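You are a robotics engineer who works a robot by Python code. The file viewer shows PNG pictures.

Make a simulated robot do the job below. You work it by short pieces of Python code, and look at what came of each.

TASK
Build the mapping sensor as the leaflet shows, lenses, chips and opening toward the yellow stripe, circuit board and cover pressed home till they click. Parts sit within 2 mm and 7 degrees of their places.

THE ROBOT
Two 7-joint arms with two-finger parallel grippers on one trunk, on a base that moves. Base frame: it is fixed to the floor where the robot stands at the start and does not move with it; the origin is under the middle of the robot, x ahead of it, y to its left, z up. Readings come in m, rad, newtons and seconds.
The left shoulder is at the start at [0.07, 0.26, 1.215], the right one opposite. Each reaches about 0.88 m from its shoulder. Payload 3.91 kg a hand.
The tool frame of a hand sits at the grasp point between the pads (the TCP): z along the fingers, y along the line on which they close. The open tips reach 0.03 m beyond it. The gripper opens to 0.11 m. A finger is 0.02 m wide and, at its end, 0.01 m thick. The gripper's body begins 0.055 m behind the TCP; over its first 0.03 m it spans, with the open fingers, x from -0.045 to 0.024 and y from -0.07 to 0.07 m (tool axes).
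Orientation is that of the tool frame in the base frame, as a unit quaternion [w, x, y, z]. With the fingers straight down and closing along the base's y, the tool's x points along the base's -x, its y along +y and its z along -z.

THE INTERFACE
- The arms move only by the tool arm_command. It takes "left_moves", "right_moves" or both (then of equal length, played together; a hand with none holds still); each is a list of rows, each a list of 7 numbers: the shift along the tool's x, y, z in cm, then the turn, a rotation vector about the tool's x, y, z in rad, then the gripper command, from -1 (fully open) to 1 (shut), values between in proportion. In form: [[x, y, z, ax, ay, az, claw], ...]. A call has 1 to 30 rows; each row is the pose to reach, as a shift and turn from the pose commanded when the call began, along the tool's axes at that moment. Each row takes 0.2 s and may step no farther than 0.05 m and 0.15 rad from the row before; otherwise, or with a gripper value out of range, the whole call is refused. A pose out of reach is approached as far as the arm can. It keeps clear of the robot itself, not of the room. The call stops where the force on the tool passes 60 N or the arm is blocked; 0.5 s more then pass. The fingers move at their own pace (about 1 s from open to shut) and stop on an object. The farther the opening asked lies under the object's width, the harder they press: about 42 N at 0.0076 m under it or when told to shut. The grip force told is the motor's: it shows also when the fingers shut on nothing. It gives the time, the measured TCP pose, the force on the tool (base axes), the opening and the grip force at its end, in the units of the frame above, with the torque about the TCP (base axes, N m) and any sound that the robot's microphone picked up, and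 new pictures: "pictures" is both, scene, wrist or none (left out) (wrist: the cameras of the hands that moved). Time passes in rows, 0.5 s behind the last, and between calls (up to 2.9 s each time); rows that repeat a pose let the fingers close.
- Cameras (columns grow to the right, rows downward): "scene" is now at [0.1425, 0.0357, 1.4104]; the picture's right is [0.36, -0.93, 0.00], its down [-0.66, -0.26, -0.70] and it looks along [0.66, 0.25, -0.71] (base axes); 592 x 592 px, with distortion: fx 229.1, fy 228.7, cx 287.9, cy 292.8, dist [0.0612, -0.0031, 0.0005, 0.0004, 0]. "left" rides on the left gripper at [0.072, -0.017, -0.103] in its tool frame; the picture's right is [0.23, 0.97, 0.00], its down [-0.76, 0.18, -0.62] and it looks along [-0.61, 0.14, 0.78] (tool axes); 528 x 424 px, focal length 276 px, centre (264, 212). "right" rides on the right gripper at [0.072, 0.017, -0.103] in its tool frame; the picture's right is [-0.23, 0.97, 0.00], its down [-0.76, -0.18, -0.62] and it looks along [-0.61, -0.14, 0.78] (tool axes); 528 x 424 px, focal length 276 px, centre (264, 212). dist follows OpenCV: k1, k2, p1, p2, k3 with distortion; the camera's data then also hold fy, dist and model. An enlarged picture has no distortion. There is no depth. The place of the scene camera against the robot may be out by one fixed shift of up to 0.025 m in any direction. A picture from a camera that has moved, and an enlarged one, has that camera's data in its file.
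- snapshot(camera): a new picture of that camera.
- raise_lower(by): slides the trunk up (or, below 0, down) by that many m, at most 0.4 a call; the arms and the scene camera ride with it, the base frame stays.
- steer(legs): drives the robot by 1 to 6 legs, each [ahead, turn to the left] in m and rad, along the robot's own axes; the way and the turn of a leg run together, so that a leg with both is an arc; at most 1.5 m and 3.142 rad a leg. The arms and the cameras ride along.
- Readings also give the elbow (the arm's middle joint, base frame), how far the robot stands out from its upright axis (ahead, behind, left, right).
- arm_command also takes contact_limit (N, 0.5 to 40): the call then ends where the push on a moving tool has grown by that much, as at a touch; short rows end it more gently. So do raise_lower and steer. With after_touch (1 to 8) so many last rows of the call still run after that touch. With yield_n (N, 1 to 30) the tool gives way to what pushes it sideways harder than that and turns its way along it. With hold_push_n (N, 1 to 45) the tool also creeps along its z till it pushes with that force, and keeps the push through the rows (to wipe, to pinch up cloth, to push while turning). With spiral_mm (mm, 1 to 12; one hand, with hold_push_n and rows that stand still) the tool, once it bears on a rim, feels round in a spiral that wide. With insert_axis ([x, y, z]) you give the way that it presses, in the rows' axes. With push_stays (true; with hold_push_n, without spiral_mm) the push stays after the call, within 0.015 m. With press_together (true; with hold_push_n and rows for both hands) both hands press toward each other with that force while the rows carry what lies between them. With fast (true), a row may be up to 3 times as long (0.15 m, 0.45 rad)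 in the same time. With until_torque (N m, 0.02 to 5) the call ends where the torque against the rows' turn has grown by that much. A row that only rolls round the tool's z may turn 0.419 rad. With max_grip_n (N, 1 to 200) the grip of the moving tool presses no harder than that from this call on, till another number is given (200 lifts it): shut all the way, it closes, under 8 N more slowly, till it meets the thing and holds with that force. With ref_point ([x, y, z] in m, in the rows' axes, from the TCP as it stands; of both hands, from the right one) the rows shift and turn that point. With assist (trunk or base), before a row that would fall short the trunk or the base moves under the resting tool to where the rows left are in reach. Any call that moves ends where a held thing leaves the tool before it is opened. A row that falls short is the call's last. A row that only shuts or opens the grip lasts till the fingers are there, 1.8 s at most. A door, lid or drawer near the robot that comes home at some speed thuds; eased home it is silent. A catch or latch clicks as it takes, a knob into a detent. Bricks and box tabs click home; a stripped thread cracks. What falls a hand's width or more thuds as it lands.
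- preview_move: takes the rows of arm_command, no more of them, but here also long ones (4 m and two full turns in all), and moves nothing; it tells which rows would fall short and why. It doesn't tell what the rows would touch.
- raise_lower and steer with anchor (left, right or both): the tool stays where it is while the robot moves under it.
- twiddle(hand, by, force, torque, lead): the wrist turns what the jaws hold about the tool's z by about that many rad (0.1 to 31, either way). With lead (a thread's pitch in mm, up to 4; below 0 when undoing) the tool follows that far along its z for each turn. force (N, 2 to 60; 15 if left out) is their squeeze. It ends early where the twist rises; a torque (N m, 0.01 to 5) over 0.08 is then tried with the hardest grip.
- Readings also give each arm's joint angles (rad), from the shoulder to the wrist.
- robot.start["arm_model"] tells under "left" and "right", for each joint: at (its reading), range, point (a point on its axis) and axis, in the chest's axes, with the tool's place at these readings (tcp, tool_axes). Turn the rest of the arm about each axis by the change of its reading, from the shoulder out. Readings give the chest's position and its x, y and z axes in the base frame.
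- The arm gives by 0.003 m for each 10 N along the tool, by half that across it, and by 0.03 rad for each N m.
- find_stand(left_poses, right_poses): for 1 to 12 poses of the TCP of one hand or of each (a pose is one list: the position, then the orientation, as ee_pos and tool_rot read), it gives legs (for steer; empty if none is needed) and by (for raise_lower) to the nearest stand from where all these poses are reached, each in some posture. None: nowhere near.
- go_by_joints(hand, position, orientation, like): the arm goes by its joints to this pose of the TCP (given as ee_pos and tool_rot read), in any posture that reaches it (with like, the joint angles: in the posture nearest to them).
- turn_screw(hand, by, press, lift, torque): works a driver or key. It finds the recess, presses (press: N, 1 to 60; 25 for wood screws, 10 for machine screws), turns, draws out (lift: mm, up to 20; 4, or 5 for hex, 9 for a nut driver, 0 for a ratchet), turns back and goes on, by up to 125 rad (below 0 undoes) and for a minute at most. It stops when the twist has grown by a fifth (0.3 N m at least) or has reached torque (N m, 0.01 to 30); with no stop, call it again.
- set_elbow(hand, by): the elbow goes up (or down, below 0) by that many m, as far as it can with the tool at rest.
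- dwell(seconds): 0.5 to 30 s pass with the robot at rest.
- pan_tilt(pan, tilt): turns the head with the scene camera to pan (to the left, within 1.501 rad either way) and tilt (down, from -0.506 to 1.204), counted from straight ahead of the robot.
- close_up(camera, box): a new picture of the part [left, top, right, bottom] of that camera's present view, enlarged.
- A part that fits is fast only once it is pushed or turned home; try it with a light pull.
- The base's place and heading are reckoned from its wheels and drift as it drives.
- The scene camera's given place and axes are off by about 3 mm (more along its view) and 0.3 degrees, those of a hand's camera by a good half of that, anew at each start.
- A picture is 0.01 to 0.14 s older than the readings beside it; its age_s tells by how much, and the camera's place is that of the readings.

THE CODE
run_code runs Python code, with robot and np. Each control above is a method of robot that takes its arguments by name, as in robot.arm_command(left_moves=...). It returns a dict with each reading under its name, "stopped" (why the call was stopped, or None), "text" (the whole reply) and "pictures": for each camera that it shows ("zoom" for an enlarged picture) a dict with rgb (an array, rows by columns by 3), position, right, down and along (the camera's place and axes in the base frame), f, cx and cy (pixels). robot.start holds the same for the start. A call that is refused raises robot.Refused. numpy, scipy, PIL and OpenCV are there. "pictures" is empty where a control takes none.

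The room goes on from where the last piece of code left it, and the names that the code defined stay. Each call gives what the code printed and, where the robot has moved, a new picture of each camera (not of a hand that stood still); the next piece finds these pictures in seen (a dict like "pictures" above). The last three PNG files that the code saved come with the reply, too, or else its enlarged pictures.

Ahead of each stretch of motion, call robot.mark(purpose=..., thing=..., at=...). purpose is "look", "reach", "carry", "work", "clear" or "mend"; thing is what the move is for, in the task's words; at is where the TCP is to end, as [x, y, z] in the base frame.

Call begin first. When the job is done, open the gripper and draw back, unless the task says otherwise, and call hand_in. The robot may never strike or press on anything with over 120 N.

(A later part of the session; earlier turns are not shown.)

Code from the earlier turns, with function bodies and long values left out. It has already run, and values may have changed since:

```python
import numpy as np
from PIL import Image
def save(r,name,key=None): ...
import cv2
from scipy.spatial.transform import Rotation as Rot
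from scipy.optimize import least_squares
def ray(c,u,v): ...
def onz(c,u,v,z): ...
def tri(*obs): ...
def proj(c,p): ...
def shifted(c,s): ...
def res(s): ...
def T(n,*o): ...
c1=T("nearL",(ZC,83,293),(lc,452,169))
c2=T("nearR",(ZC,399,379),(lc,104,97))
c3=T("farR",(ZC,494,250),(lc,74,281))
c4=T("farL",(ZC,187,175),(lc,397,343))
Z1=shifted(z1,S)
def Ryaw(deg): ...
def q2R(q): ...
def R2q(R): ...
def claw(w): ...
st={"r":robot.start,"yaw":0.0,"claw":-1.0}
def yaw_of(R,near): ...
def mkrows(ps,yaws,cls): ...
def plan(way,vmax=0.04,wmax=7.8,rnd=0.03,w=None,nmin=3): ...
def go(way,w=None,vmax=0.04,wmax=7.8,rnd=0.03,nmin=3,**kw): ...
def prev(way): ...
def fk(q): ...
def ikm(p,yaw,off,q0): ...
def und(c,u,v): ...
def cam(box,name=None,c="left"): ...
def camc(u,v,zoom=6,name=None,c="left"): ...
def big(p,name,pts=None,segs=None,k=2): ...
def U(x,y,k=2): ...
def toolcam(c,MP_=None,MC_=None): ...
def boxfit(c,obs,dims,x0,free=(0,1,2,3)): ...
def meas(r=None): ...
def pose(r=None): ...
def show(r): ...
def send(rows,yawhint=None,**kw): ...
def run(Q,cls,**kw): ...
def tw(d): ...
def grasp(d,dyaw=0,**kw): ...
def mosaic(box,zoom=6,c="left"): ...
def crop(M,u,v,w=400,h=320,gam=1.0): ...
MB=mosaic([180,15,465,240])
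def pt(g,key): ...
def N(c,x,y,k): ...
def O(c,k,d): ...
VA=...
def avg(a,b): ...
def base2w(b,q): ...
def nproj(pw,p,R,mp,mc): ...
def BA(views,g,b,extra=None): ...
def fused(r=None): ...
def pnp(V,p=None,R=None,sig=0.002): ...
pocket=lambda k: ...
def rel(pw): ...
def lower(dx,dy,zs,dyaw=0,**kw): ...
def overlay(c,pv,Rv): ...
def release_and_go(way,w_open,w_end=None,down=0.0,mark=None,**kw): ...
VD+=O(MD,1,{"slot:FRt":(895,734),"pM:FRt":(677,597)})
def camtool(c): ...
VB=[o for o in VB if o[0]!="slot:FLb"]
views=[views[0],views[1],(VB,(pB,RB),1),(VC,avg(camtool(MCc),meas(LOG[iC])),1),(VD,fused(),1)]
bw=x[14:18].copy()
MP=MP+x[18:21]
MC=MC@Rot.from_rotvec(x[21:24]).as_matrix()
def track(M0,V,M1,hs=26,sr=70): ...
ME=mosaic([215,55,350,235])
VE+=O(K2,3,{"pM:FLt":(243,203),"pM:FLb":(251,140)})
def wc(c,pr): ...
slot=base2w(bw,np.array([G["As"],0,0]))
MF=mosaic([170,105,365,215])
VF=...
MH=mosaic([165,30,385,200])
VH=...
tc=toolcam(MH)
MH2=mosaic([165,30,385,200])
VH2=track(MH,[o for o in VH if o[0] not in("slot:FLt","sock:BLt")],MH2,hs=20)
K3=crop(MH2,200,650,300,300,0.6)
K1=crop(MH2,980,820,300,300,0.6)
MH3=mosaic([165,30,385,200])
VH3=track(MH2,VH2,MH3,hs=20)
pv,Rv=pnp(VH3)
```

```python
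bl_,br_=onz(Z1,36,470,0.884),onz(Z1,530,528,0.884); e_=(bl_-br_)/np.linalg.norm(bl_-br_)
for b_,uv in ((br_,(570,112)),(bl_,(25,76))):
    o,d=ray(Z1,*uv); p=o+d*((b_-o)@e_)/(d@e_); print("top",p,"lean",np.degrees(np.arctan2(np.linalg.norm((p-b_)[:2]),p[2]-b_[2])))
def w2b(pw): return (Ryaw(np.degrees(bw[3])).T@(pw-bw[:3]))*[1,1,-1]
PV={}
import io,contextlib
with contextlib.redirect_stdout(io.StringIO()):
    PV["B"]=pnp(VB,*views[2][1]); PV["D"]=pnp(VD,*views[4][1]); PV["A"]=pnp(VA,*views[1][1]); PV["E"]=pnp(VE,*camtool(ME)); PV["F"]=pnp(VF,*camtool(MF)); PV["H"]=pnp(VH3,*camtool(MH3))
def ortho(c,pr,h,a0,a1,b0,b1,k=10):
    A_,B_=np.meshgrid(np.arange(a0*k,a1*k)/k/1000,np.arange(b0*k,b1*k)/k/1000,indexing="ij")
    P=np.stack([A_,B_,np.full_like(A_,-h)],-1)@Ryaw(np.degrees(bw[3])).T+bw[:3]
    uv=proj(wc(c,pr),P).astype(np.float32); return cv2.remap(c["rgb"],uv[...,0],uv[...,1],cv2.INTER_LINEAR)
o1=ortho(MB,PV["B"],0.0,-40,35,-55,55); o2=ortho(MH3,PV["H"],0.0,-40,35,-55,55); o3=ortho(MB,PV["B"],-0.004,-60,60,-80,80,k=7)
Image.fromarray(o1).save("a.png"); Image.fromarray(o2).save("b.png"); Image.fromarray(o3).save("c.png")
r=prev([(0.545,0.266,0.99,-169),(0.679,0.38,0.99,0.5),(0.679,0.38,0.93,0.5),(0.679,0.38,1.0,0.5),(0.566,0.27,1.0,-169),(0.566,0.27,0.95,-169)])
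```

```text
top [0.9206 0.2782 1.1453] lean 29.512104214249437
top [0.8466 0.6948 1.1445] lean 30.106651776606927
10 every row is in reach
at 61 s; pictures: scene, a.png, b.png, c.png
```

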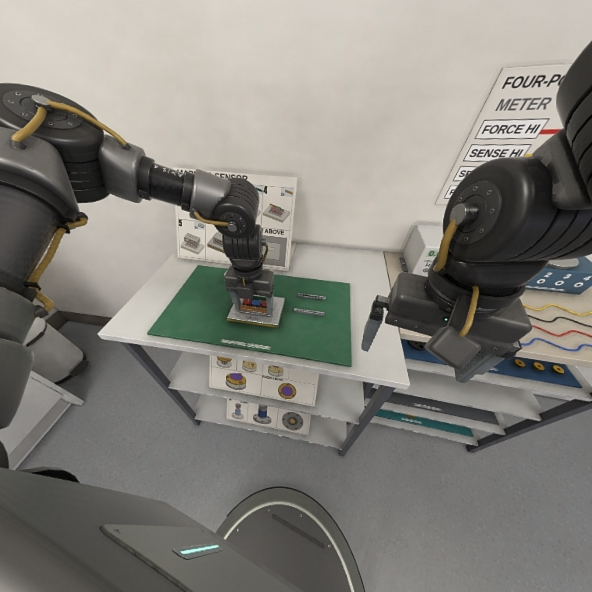

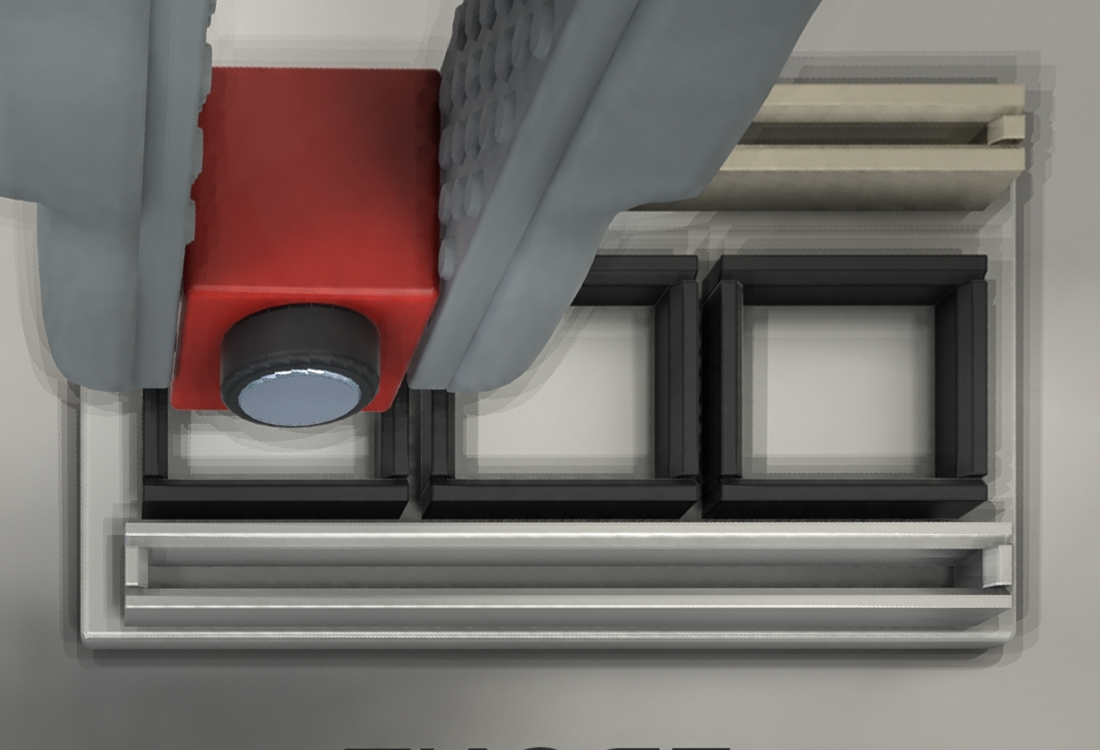

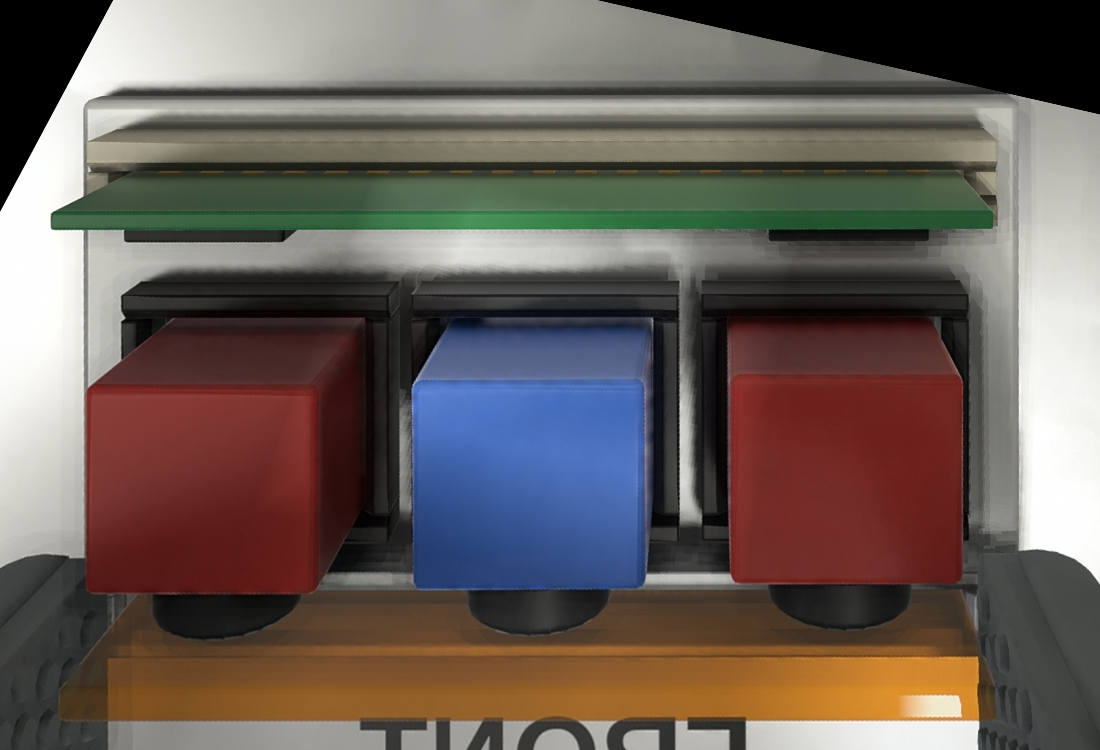

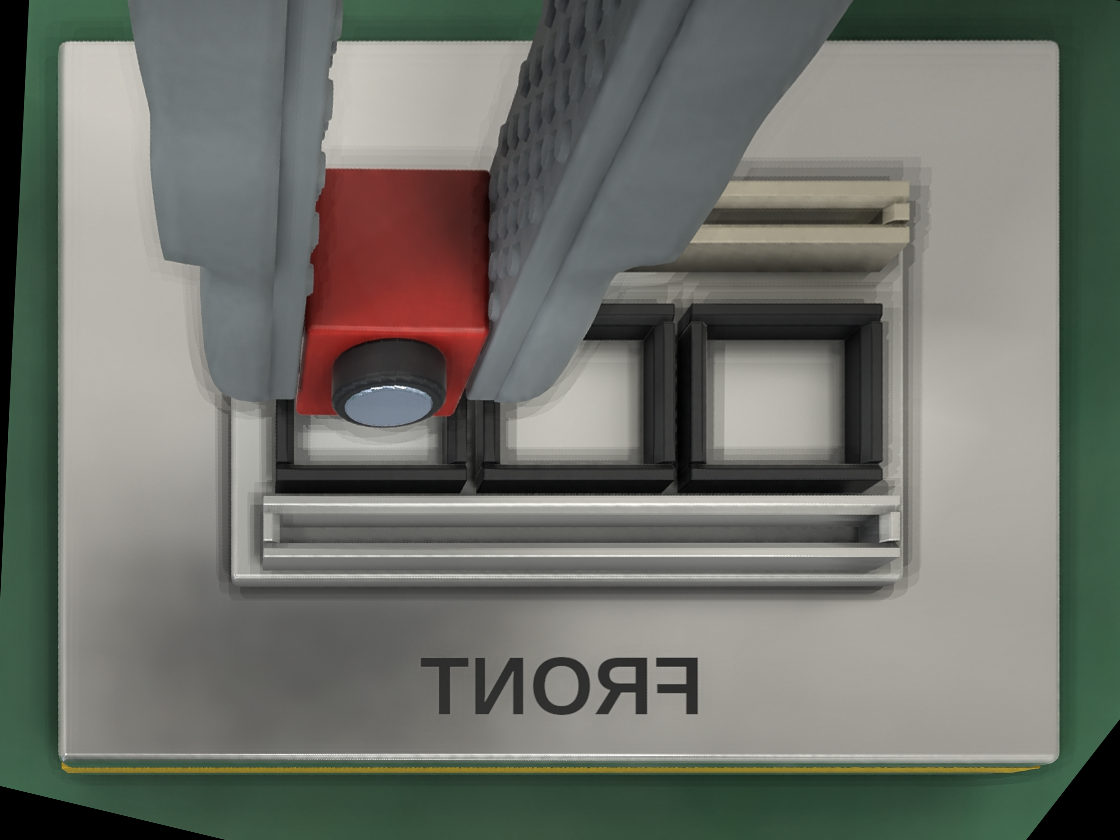

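```python
plate=base2w(bw,np.array([-0.003,0,0])); cc=(c1+c2+c3+c4)/4+[0.0007,0.0012,0]; print(plate,cc)
prev([(0.545,0.266,0.99,-169),(cc[0],cc[1],0.99,-179),(cc[0],cc[1],0.928,-179),(cc[0],cc[1],1.0,-179),(plate[0],plate[1],1.0,12.5),(plate[0],plate[1],0.94,12.5)])
robot.mark(purpose="clear",thing="filter",at=[float(v) for v in st["p"]])
p=st["p"]; ye=-178.7
run(np.array([[p[0],p[1],p[2],st["yaw"]]]),[claw(0.093)])
way=[(p[0],p[1],0.99,st["yaw"]),(cc[0],cc[1],0.99,ye),(cc[0],cc[1],0.964,ye)]
robot.mark(purpose="reach",thing="cover",at=[float(cc[0]),float(cc[1]),0.93])
r=go(way,w=0.11,rnd=0.025)
MK=mosaic([150,70,390,240],zoom=5); big(MK,"a.png",k=1)
sS2=camc(258,308,6,"c.png","scene")
```

```text
[0.567  0.2708 0.9089] [0.6798 0.3807 0.9171]
8 every row is in reach
t 61.4 stop: None pos [0.5456 0.2669 0.9497] cmd [0.5448 0.2667 0.9498] yaw -168.47 (cmd -168.46) tilt [0.1  0.44] 
   F [-0.7, -0.4, -0.1] T [0.0, 0.0, 0.0] w 0.093 gf 0.0 q [1.913, 0.574, -2.147, 1.85, -1.129, 0.178, -0.14]
t 63.4 stop: None pos [0.6784 0.3789 0.9639] cmd [0.6798 0.3807 0.964 ] yaw -179.23 (cmd -178.70) tilt [0.2  0.17] 
   F [0.7, 0.0, 0.5] T [-0.03, 0.02, 0.0] w 0.1078 gf 0.1 q [1.847, 0.461, -2.304, 1.049, -1.152, 0.508, -0.953]
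at 63 s; pictures: scene, left, a.png, c.png
```

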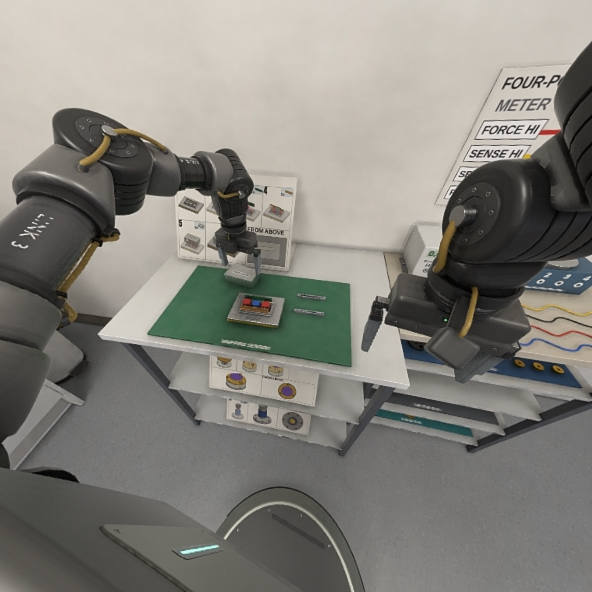

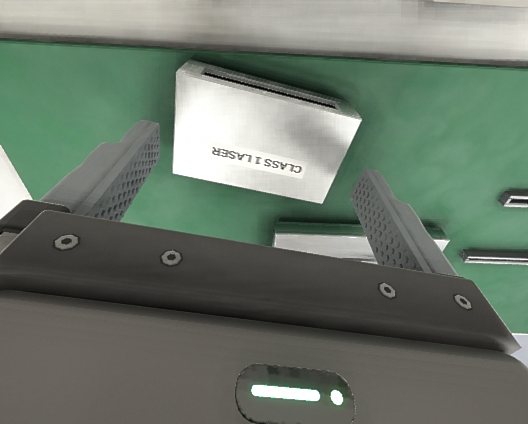

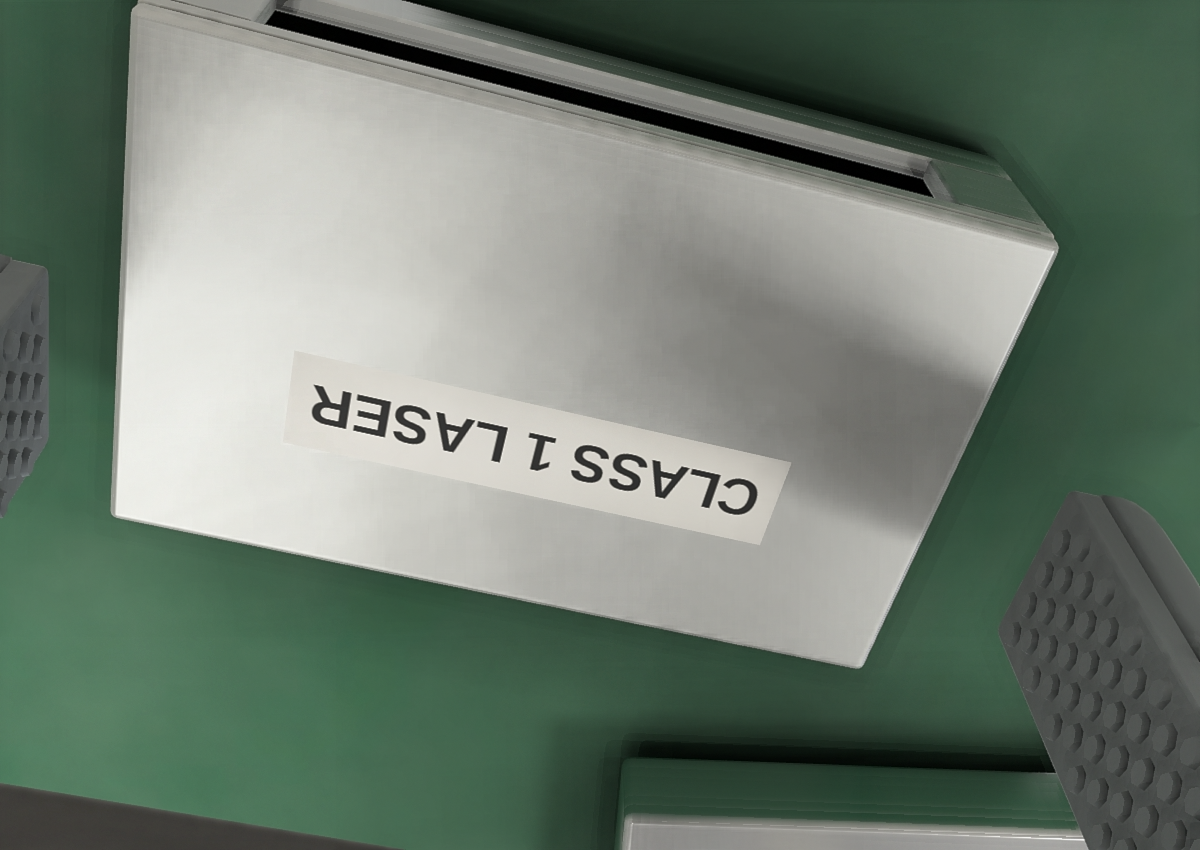

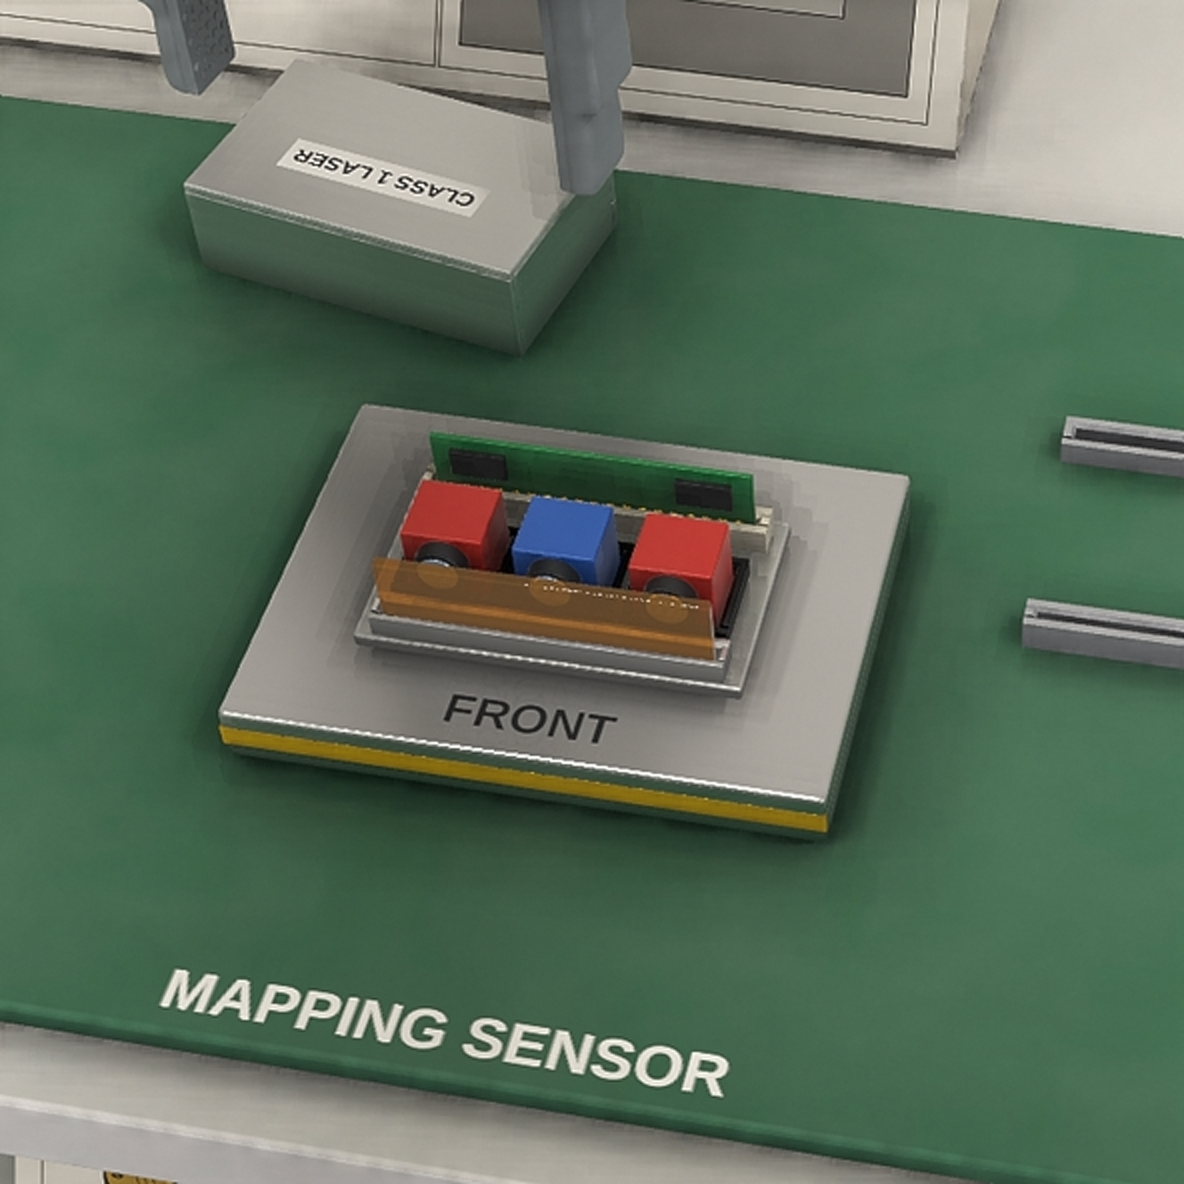

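```python
obs=[((.5,-.5,0),(131,8)),((.5,.5,0),(1060,249)),((-.5,.5,0),(862,670)),((-.5,-.5,0),(110,517))]
X,e=boxfit(toolcam(MK),obs,np.array([.06,.1,.031]),[0,0,0.047,0]); print(X,np.degrees(X[3]),np.round(e,1))
P=np.array([onz(toolcam(MK),*uv,X[2]) for s_,uv in obs]); print(P,np.linalg.norm(P-np.roll(P,1,0),axis=1))
for h in (0.03,0.031,0.032,0.033): print(h,onz(toolcam(MK),993,156,X[2]+h))
```

```text
[ 0.0007 -0.0016  0.0473  0.0131] 0.7483912595743156 [ 1.7 -0.7 -0.1 -2.3 -2.   1.6 -0.2  2.1]
[[ 0.0312 -0.0513  0.0473]
 [ 0.0298  0.0489  0.0473]
 [-0.0297  0.0482  0.0473]
 [-0.0284 -0.0519  0.0473]] [0.0596 0.1003 0.0594 0.1001]
0.03 [0.0307 0.0484 0.0773]
0.031 [0.0304 0.0488 0.0783]
0.032 [0.0302 0.0491 0.0793]
0.033 [0.03   0.0495 0.0803]
at 63 s; pictures: none, as the robot has not moved
```

```python
r=grasp([0.0007,-0.0013,0.0353],-0.7,max_grip_n=40)
MK2=mosaic([140,55,410,250],zoom=5); big(MK2,"a.png",k=1)
```

```text
t 65.6 stop: None pos [0.6802 0.3814 0.9274] cmd [0.6804 0.382  0.9287] yaw -179.75 (cmd -179.40) tilt [0.08 0.15] 
   F [-0.7, 0.5, 0.6] T [0.06, -0.05, -0.03] w 0.0993 gf 41.9 q [1.763, 0.466, -2.253, 1.005, -1.143, 0.456, -0.988]
at 66 s; pictures: scene, left, a.png
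```

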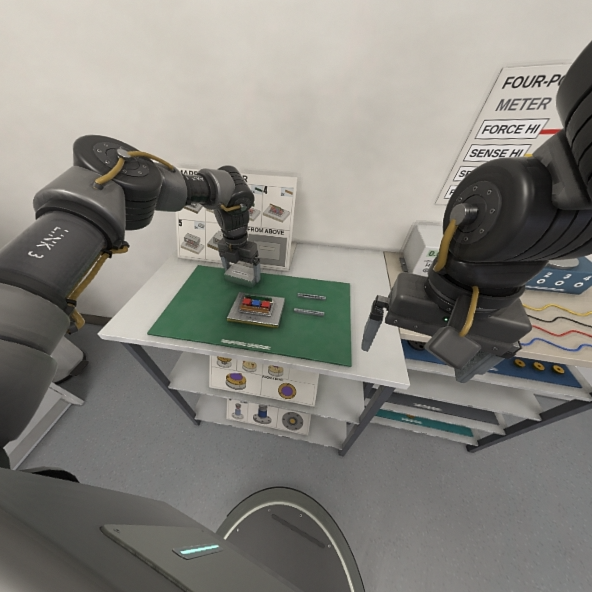

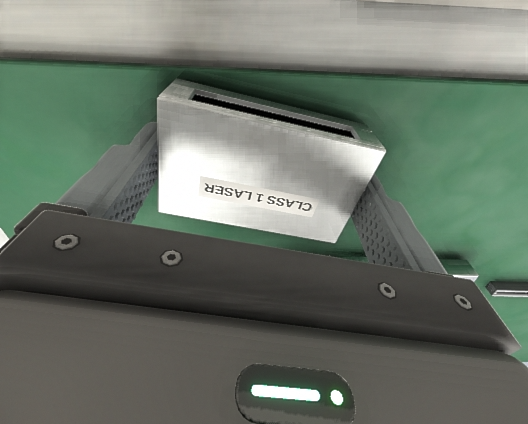

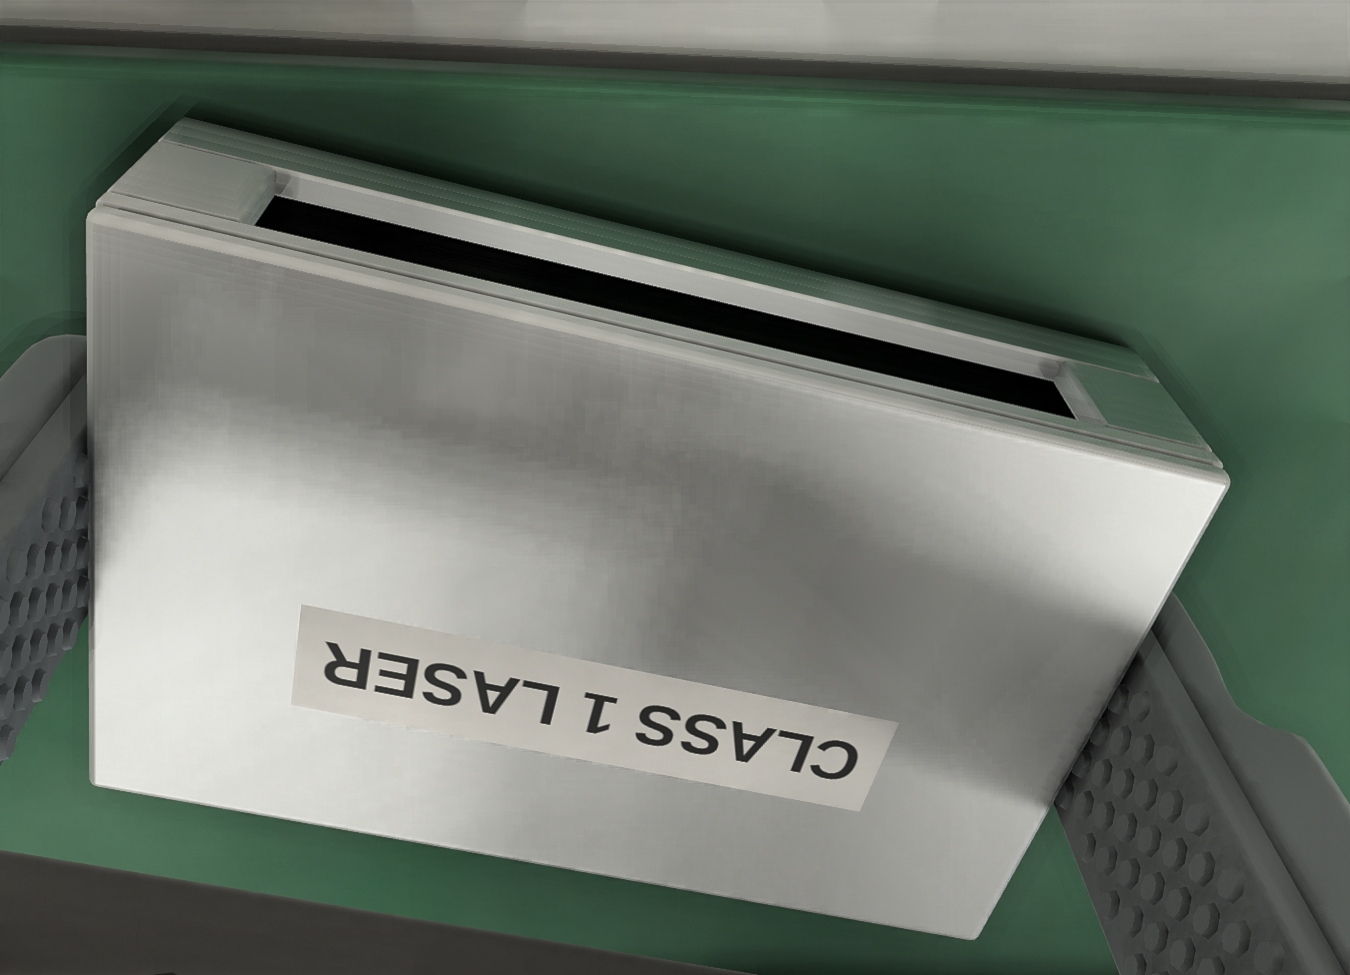

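```python
obs=[((.5,-.5,0),(86,213)),((.5,.5,0),(1231,482)),((-.5,.5,0),(976,941)),((-.5,-.5,0),(89,784)),((.5,-.5,1),(181,116)),((.5,.5,1),(1134,348))]
XG,e=boxfit(toolcam(MK2),obs,np.array([.06,.1,.031]),[0,0,0.011,0]); print(XG,np.degrees(XG[3]),np.round(e,1))
ye=np.degrees(bw[3])+np.degrees(XG[3])
t=plate-Ryaw(ye)@np.array([XG[0],XG[1],0])+[0.0005,0,0]; p=st["p"]; y=st["yaw"]
way=[(p[0],p[1],0.955,y+2),(p[0]-0.008,p[1]-0.008,0.998,y+28),(t[0],t[1],0.996,ye-10),(t[0],t[1],0.976,ye)]
Q,cls=plan(way,wmax=8.4,rnd=0.02,vmax=0.03); print(len(Q)); pr=robot.preview_move(left_moves=mkrows(Q[:,:3],Q[:,3],cls)[:30])["text"]; print(pr)
if len(Q)<=30 and "every row" in pr:
    robot.mark(purpose="carry",thing="cover",at=[float(t[0]),float(t[1]),0.946])
    r=run(Q,cls)
    ML=mosaic([120,0,440,250],zoom=6); big(ML,"d.png",k=0.65)
    sS2=camc(258,308,6,"c.png","scene")
```

```text
[-0.0006  0.0001  0.0111  0.0042] 0.24297847255120683 [ 0.4 -1.8  1.3 -3.5 -1.5  1.2 -0.7  3.1  2.1  0.8 -2.3  1.4]
25
every row is in reach
t 71.0 stop: None pos [0.5668 0.2711 0.9756] cmd [0.5669 0.2706 0.976 ] yaw 11.34 (cmd 11.43) tilt [0.03 0.14] 
   F [0.0, 0.4, -1.2] T [0.0, 0.02, -0.01] w 0.0993 gf 41.7 q [1.871, 0.59, -1.995, 1.747, -1.281, 0.204, 2.901]
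at 71 s; pictures: scene, left, d.png, c.png
```

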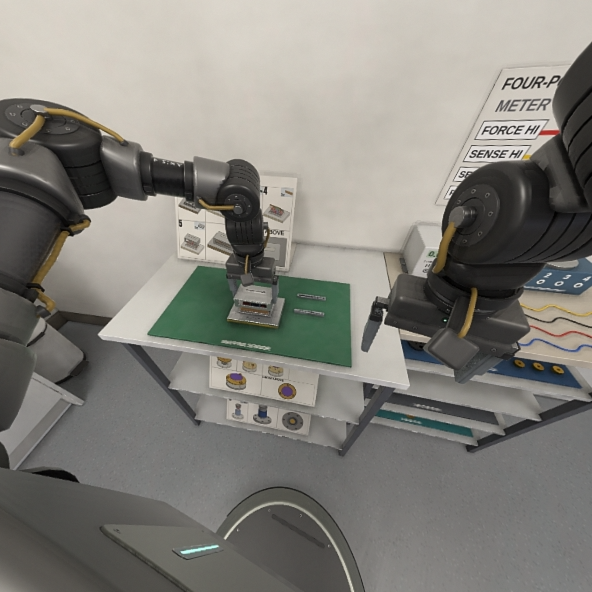

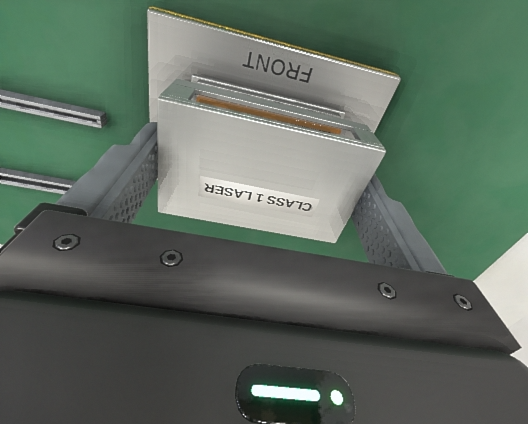

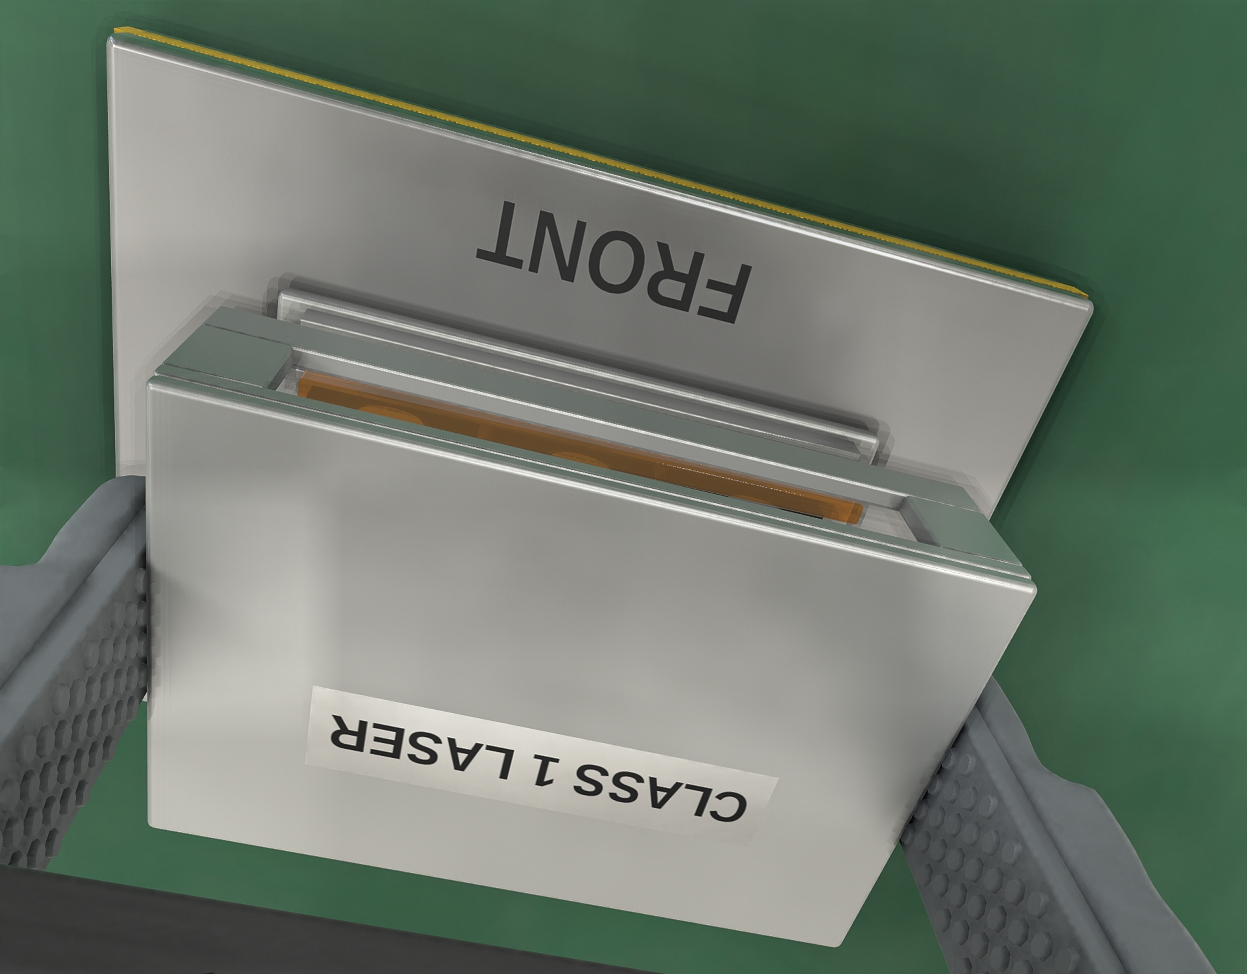

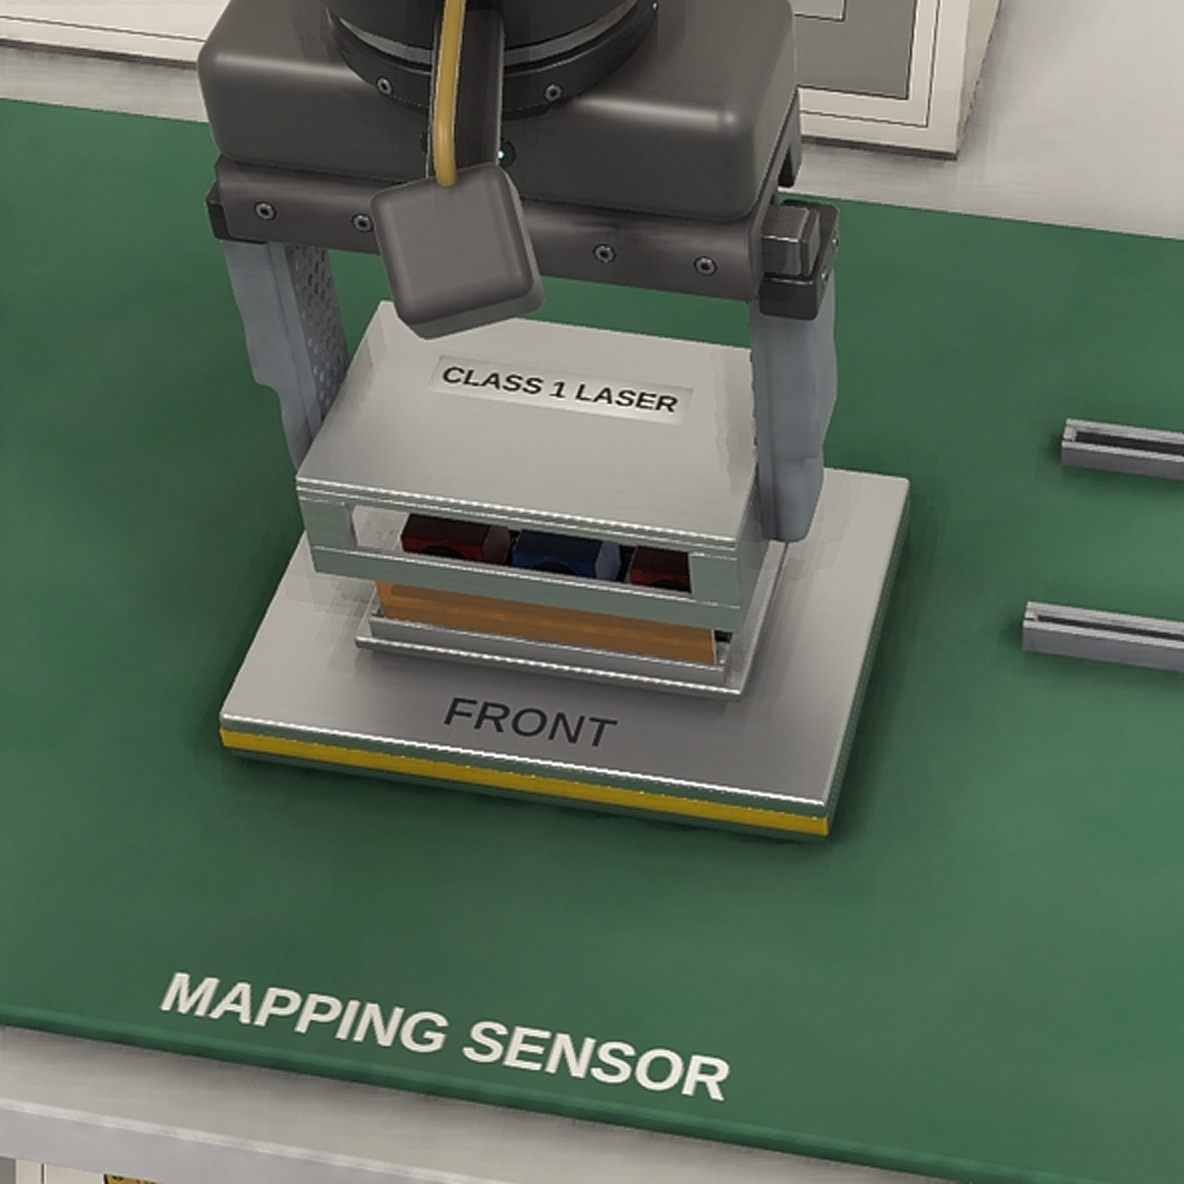

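```python
PAT=[(38,-17,-4,7),(38,-8,-4,7),(38,0,-4,7),(38,9,-4,7),(38,17,-4,7),(46,-69,-4,5),(46,69,-4,5)]
def gray(im): return cv2.GaussianBlur(cv2.cvtColor(im,cv2.COLOR_RGB2GRAY).astype(np.float32),(0,0),1.2)
def pnp_ortho(M,pats=PAT,pr=None,ref=None,its=2,sr=4):
    pr0=pr or fused(); pr=pr0; refM,refP=ref or (MB,PV["B"])
    for it in range(its):
        obs=[]
        for a,b,h,hs in pats:
            T_=gray(ortho(refM,refP,h/1000,a-hs,a+hs,b-hs,b+hs)); S_=gray(ortho(M,pr,h/1000,a-hs-sr,a+hs+sr,b-hs-sr,b+hs+sr))
            m=cv2.matchTemplate(S_,T_,cv2.TM_CCOEFF_NORMED); j,i=np.unravel_index(m.argmax(),m.shape)
            if m.max()<0.7 or min(i,j)==0 or max(i,j)==m.shape[0]-1: continue
            di=0.5*(m[j,i-1]-m[j,i+1])/(m[j,i-1]-2*m[j,i]+m[j,i+1]); dj=0.5*(m[j-1,i]-m[j+1,i])/(m[j-1,i]-2*m[j,i]+m[j+1,i])
            q=np.array([a+(j+dj)/10-sr,b+(i+di)/10-sr,h])/1000
            obs.append((base2w(bw,np.array([a,b,h])/1000),nproj(base2w(bw,q),*pr,MP,MC)))
        def f(d):
            R_=Rot.from_rotvec(d[3:]).as_matrix()@pr0[1]; out=list(d[:3]/0.002)+list(d[3:]/[0.001,0.001,0.01])
            for P,n in obs: out+=list((nproj(P,pr0[0]+d[:3],R_,MP,MC)-n)*M["f"]/1.0)
            return np.array(out)
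        s=least_squares(f,np.zeros(6),x_scale=0.001,loss="soft_l1"); pr=(pr0[0]+s.x[:3],Rot.from_rotvec(s.x[3:]).as_matrix()@pr0[1])
    print("n",len(obs),"d",np.round(s.x*1000,2),"res",np.round(s.fun[6:],1)); return pr
pv,Rv=pnp_ortho(ML); print("plate top centre in tool",rel(plate),"yaw",yaw_of(Rv,11)-np.degrees(bw[3]),Rv[:,2])
Image.fromarray(ortho(ML,(pv,Rv),0.0,10,50,-55,55)).save("a.png")
def orthoT(c,z,x0,x1,y0,y1,k=10):
    A_,B_=np.meshgrid(np.arange(x0*k,x1*k)/k/1000,np.arange(y0*k,y1*k)/k/1000,indexing="ij")
    uv=proj(toolcam(c),np.stack([A_,B_,np.full_like(A_,z)],-1)).astype(np.float32); return cv2.remap(c["rgb"],uv[...,0],uv[...,1],cv2.INTER_LINEAR)
Image.fromarray(orthoT(ML,0.011,-35,45,-55,55)).save("b.png")
Image.fromarray(orthoT(ML,0.042,10,40,-55,55)).save("c.png")
```

```text
n 7 d [-0.35  0.16  0.33 -0.54 -0.11 -2.41] res [ 0.4  0.6  0.3  0.3  0.3  0.3  0.3  0.1  0.3  0.1 -0.8 -0.6 -1.6 -1.1]
plate top centre in tool [-0.0006 -0.0007  0.0671] yaw 0.015430764007890119 [-0.0023  0.     -1.    ]
at 71 s; pictures: a.png, b.png, c.png
```

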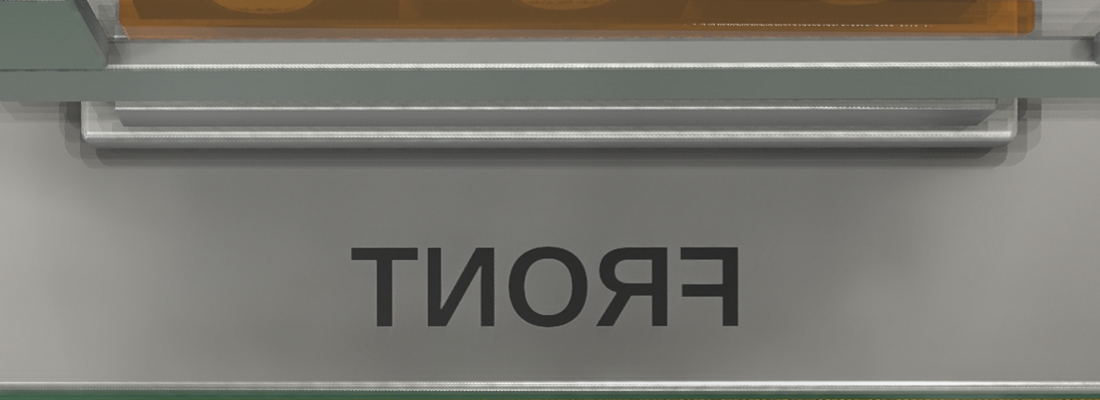

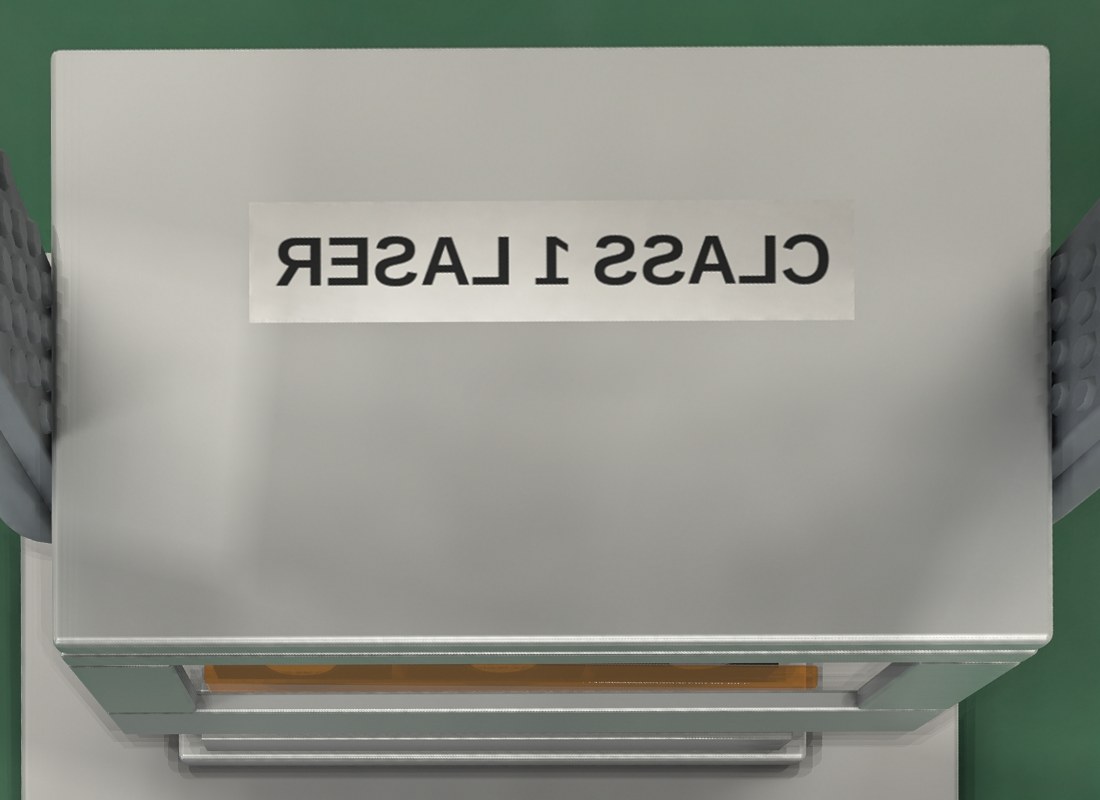

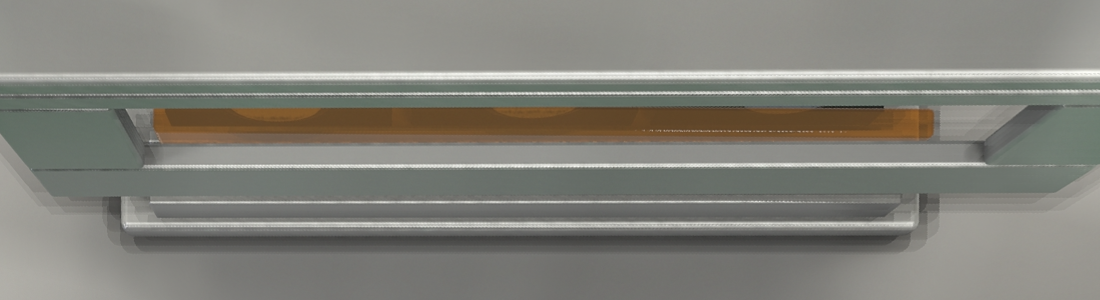

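```python
r=lower(-0.0002,-0.0007,[2,6,10.5,15,18.5,21.5,23.6],dyaw=0.27,contact_limit=5)
ML2=mosaic([120,0,440,170],zoom=6)
pv,Rv=pnp_ortho(ML2); print("plate top centre in tool",rel(plate),"yaw",yaw_of(Rv,11)-np.degrees(bw[3]),Rv[:,2])
big(ML2,"d.png",k=0.65)
sS2=camc(258,308,6,"c.png","scene")
```

```text
t 72.8 stop: None pos [0.5671 0.2709 0.9516] cmd [0.5672 0.2699 0.9524] yaw 11.12 (cmd 11.70) tilt [0.11 0.28] 
   F [-0.3, 0.4, -0.8] T [0.03, -0.01, 0.01] w 0.0993 gf 42.0 q [1.833, 0.583, -2.021, 1.738, -1.239, 0.168, 2.897]
n 7 d [-0.46 -0.42  0.37 -0.93 -0.15 -0.67] res [ 0.7  0.6  0.5  0.2  0.4  0.2  0.3 -0.   0.2 -0.2 -1.4 -0.3 -2.3 -0.5]
plate top centre in tool [-0.0006  0.0001  0.0431] yaw -0.11320594012800633 [-0.0047  0.001  -1.    ]
at 73 s; pictures: scene, left, d.png, c.png
```

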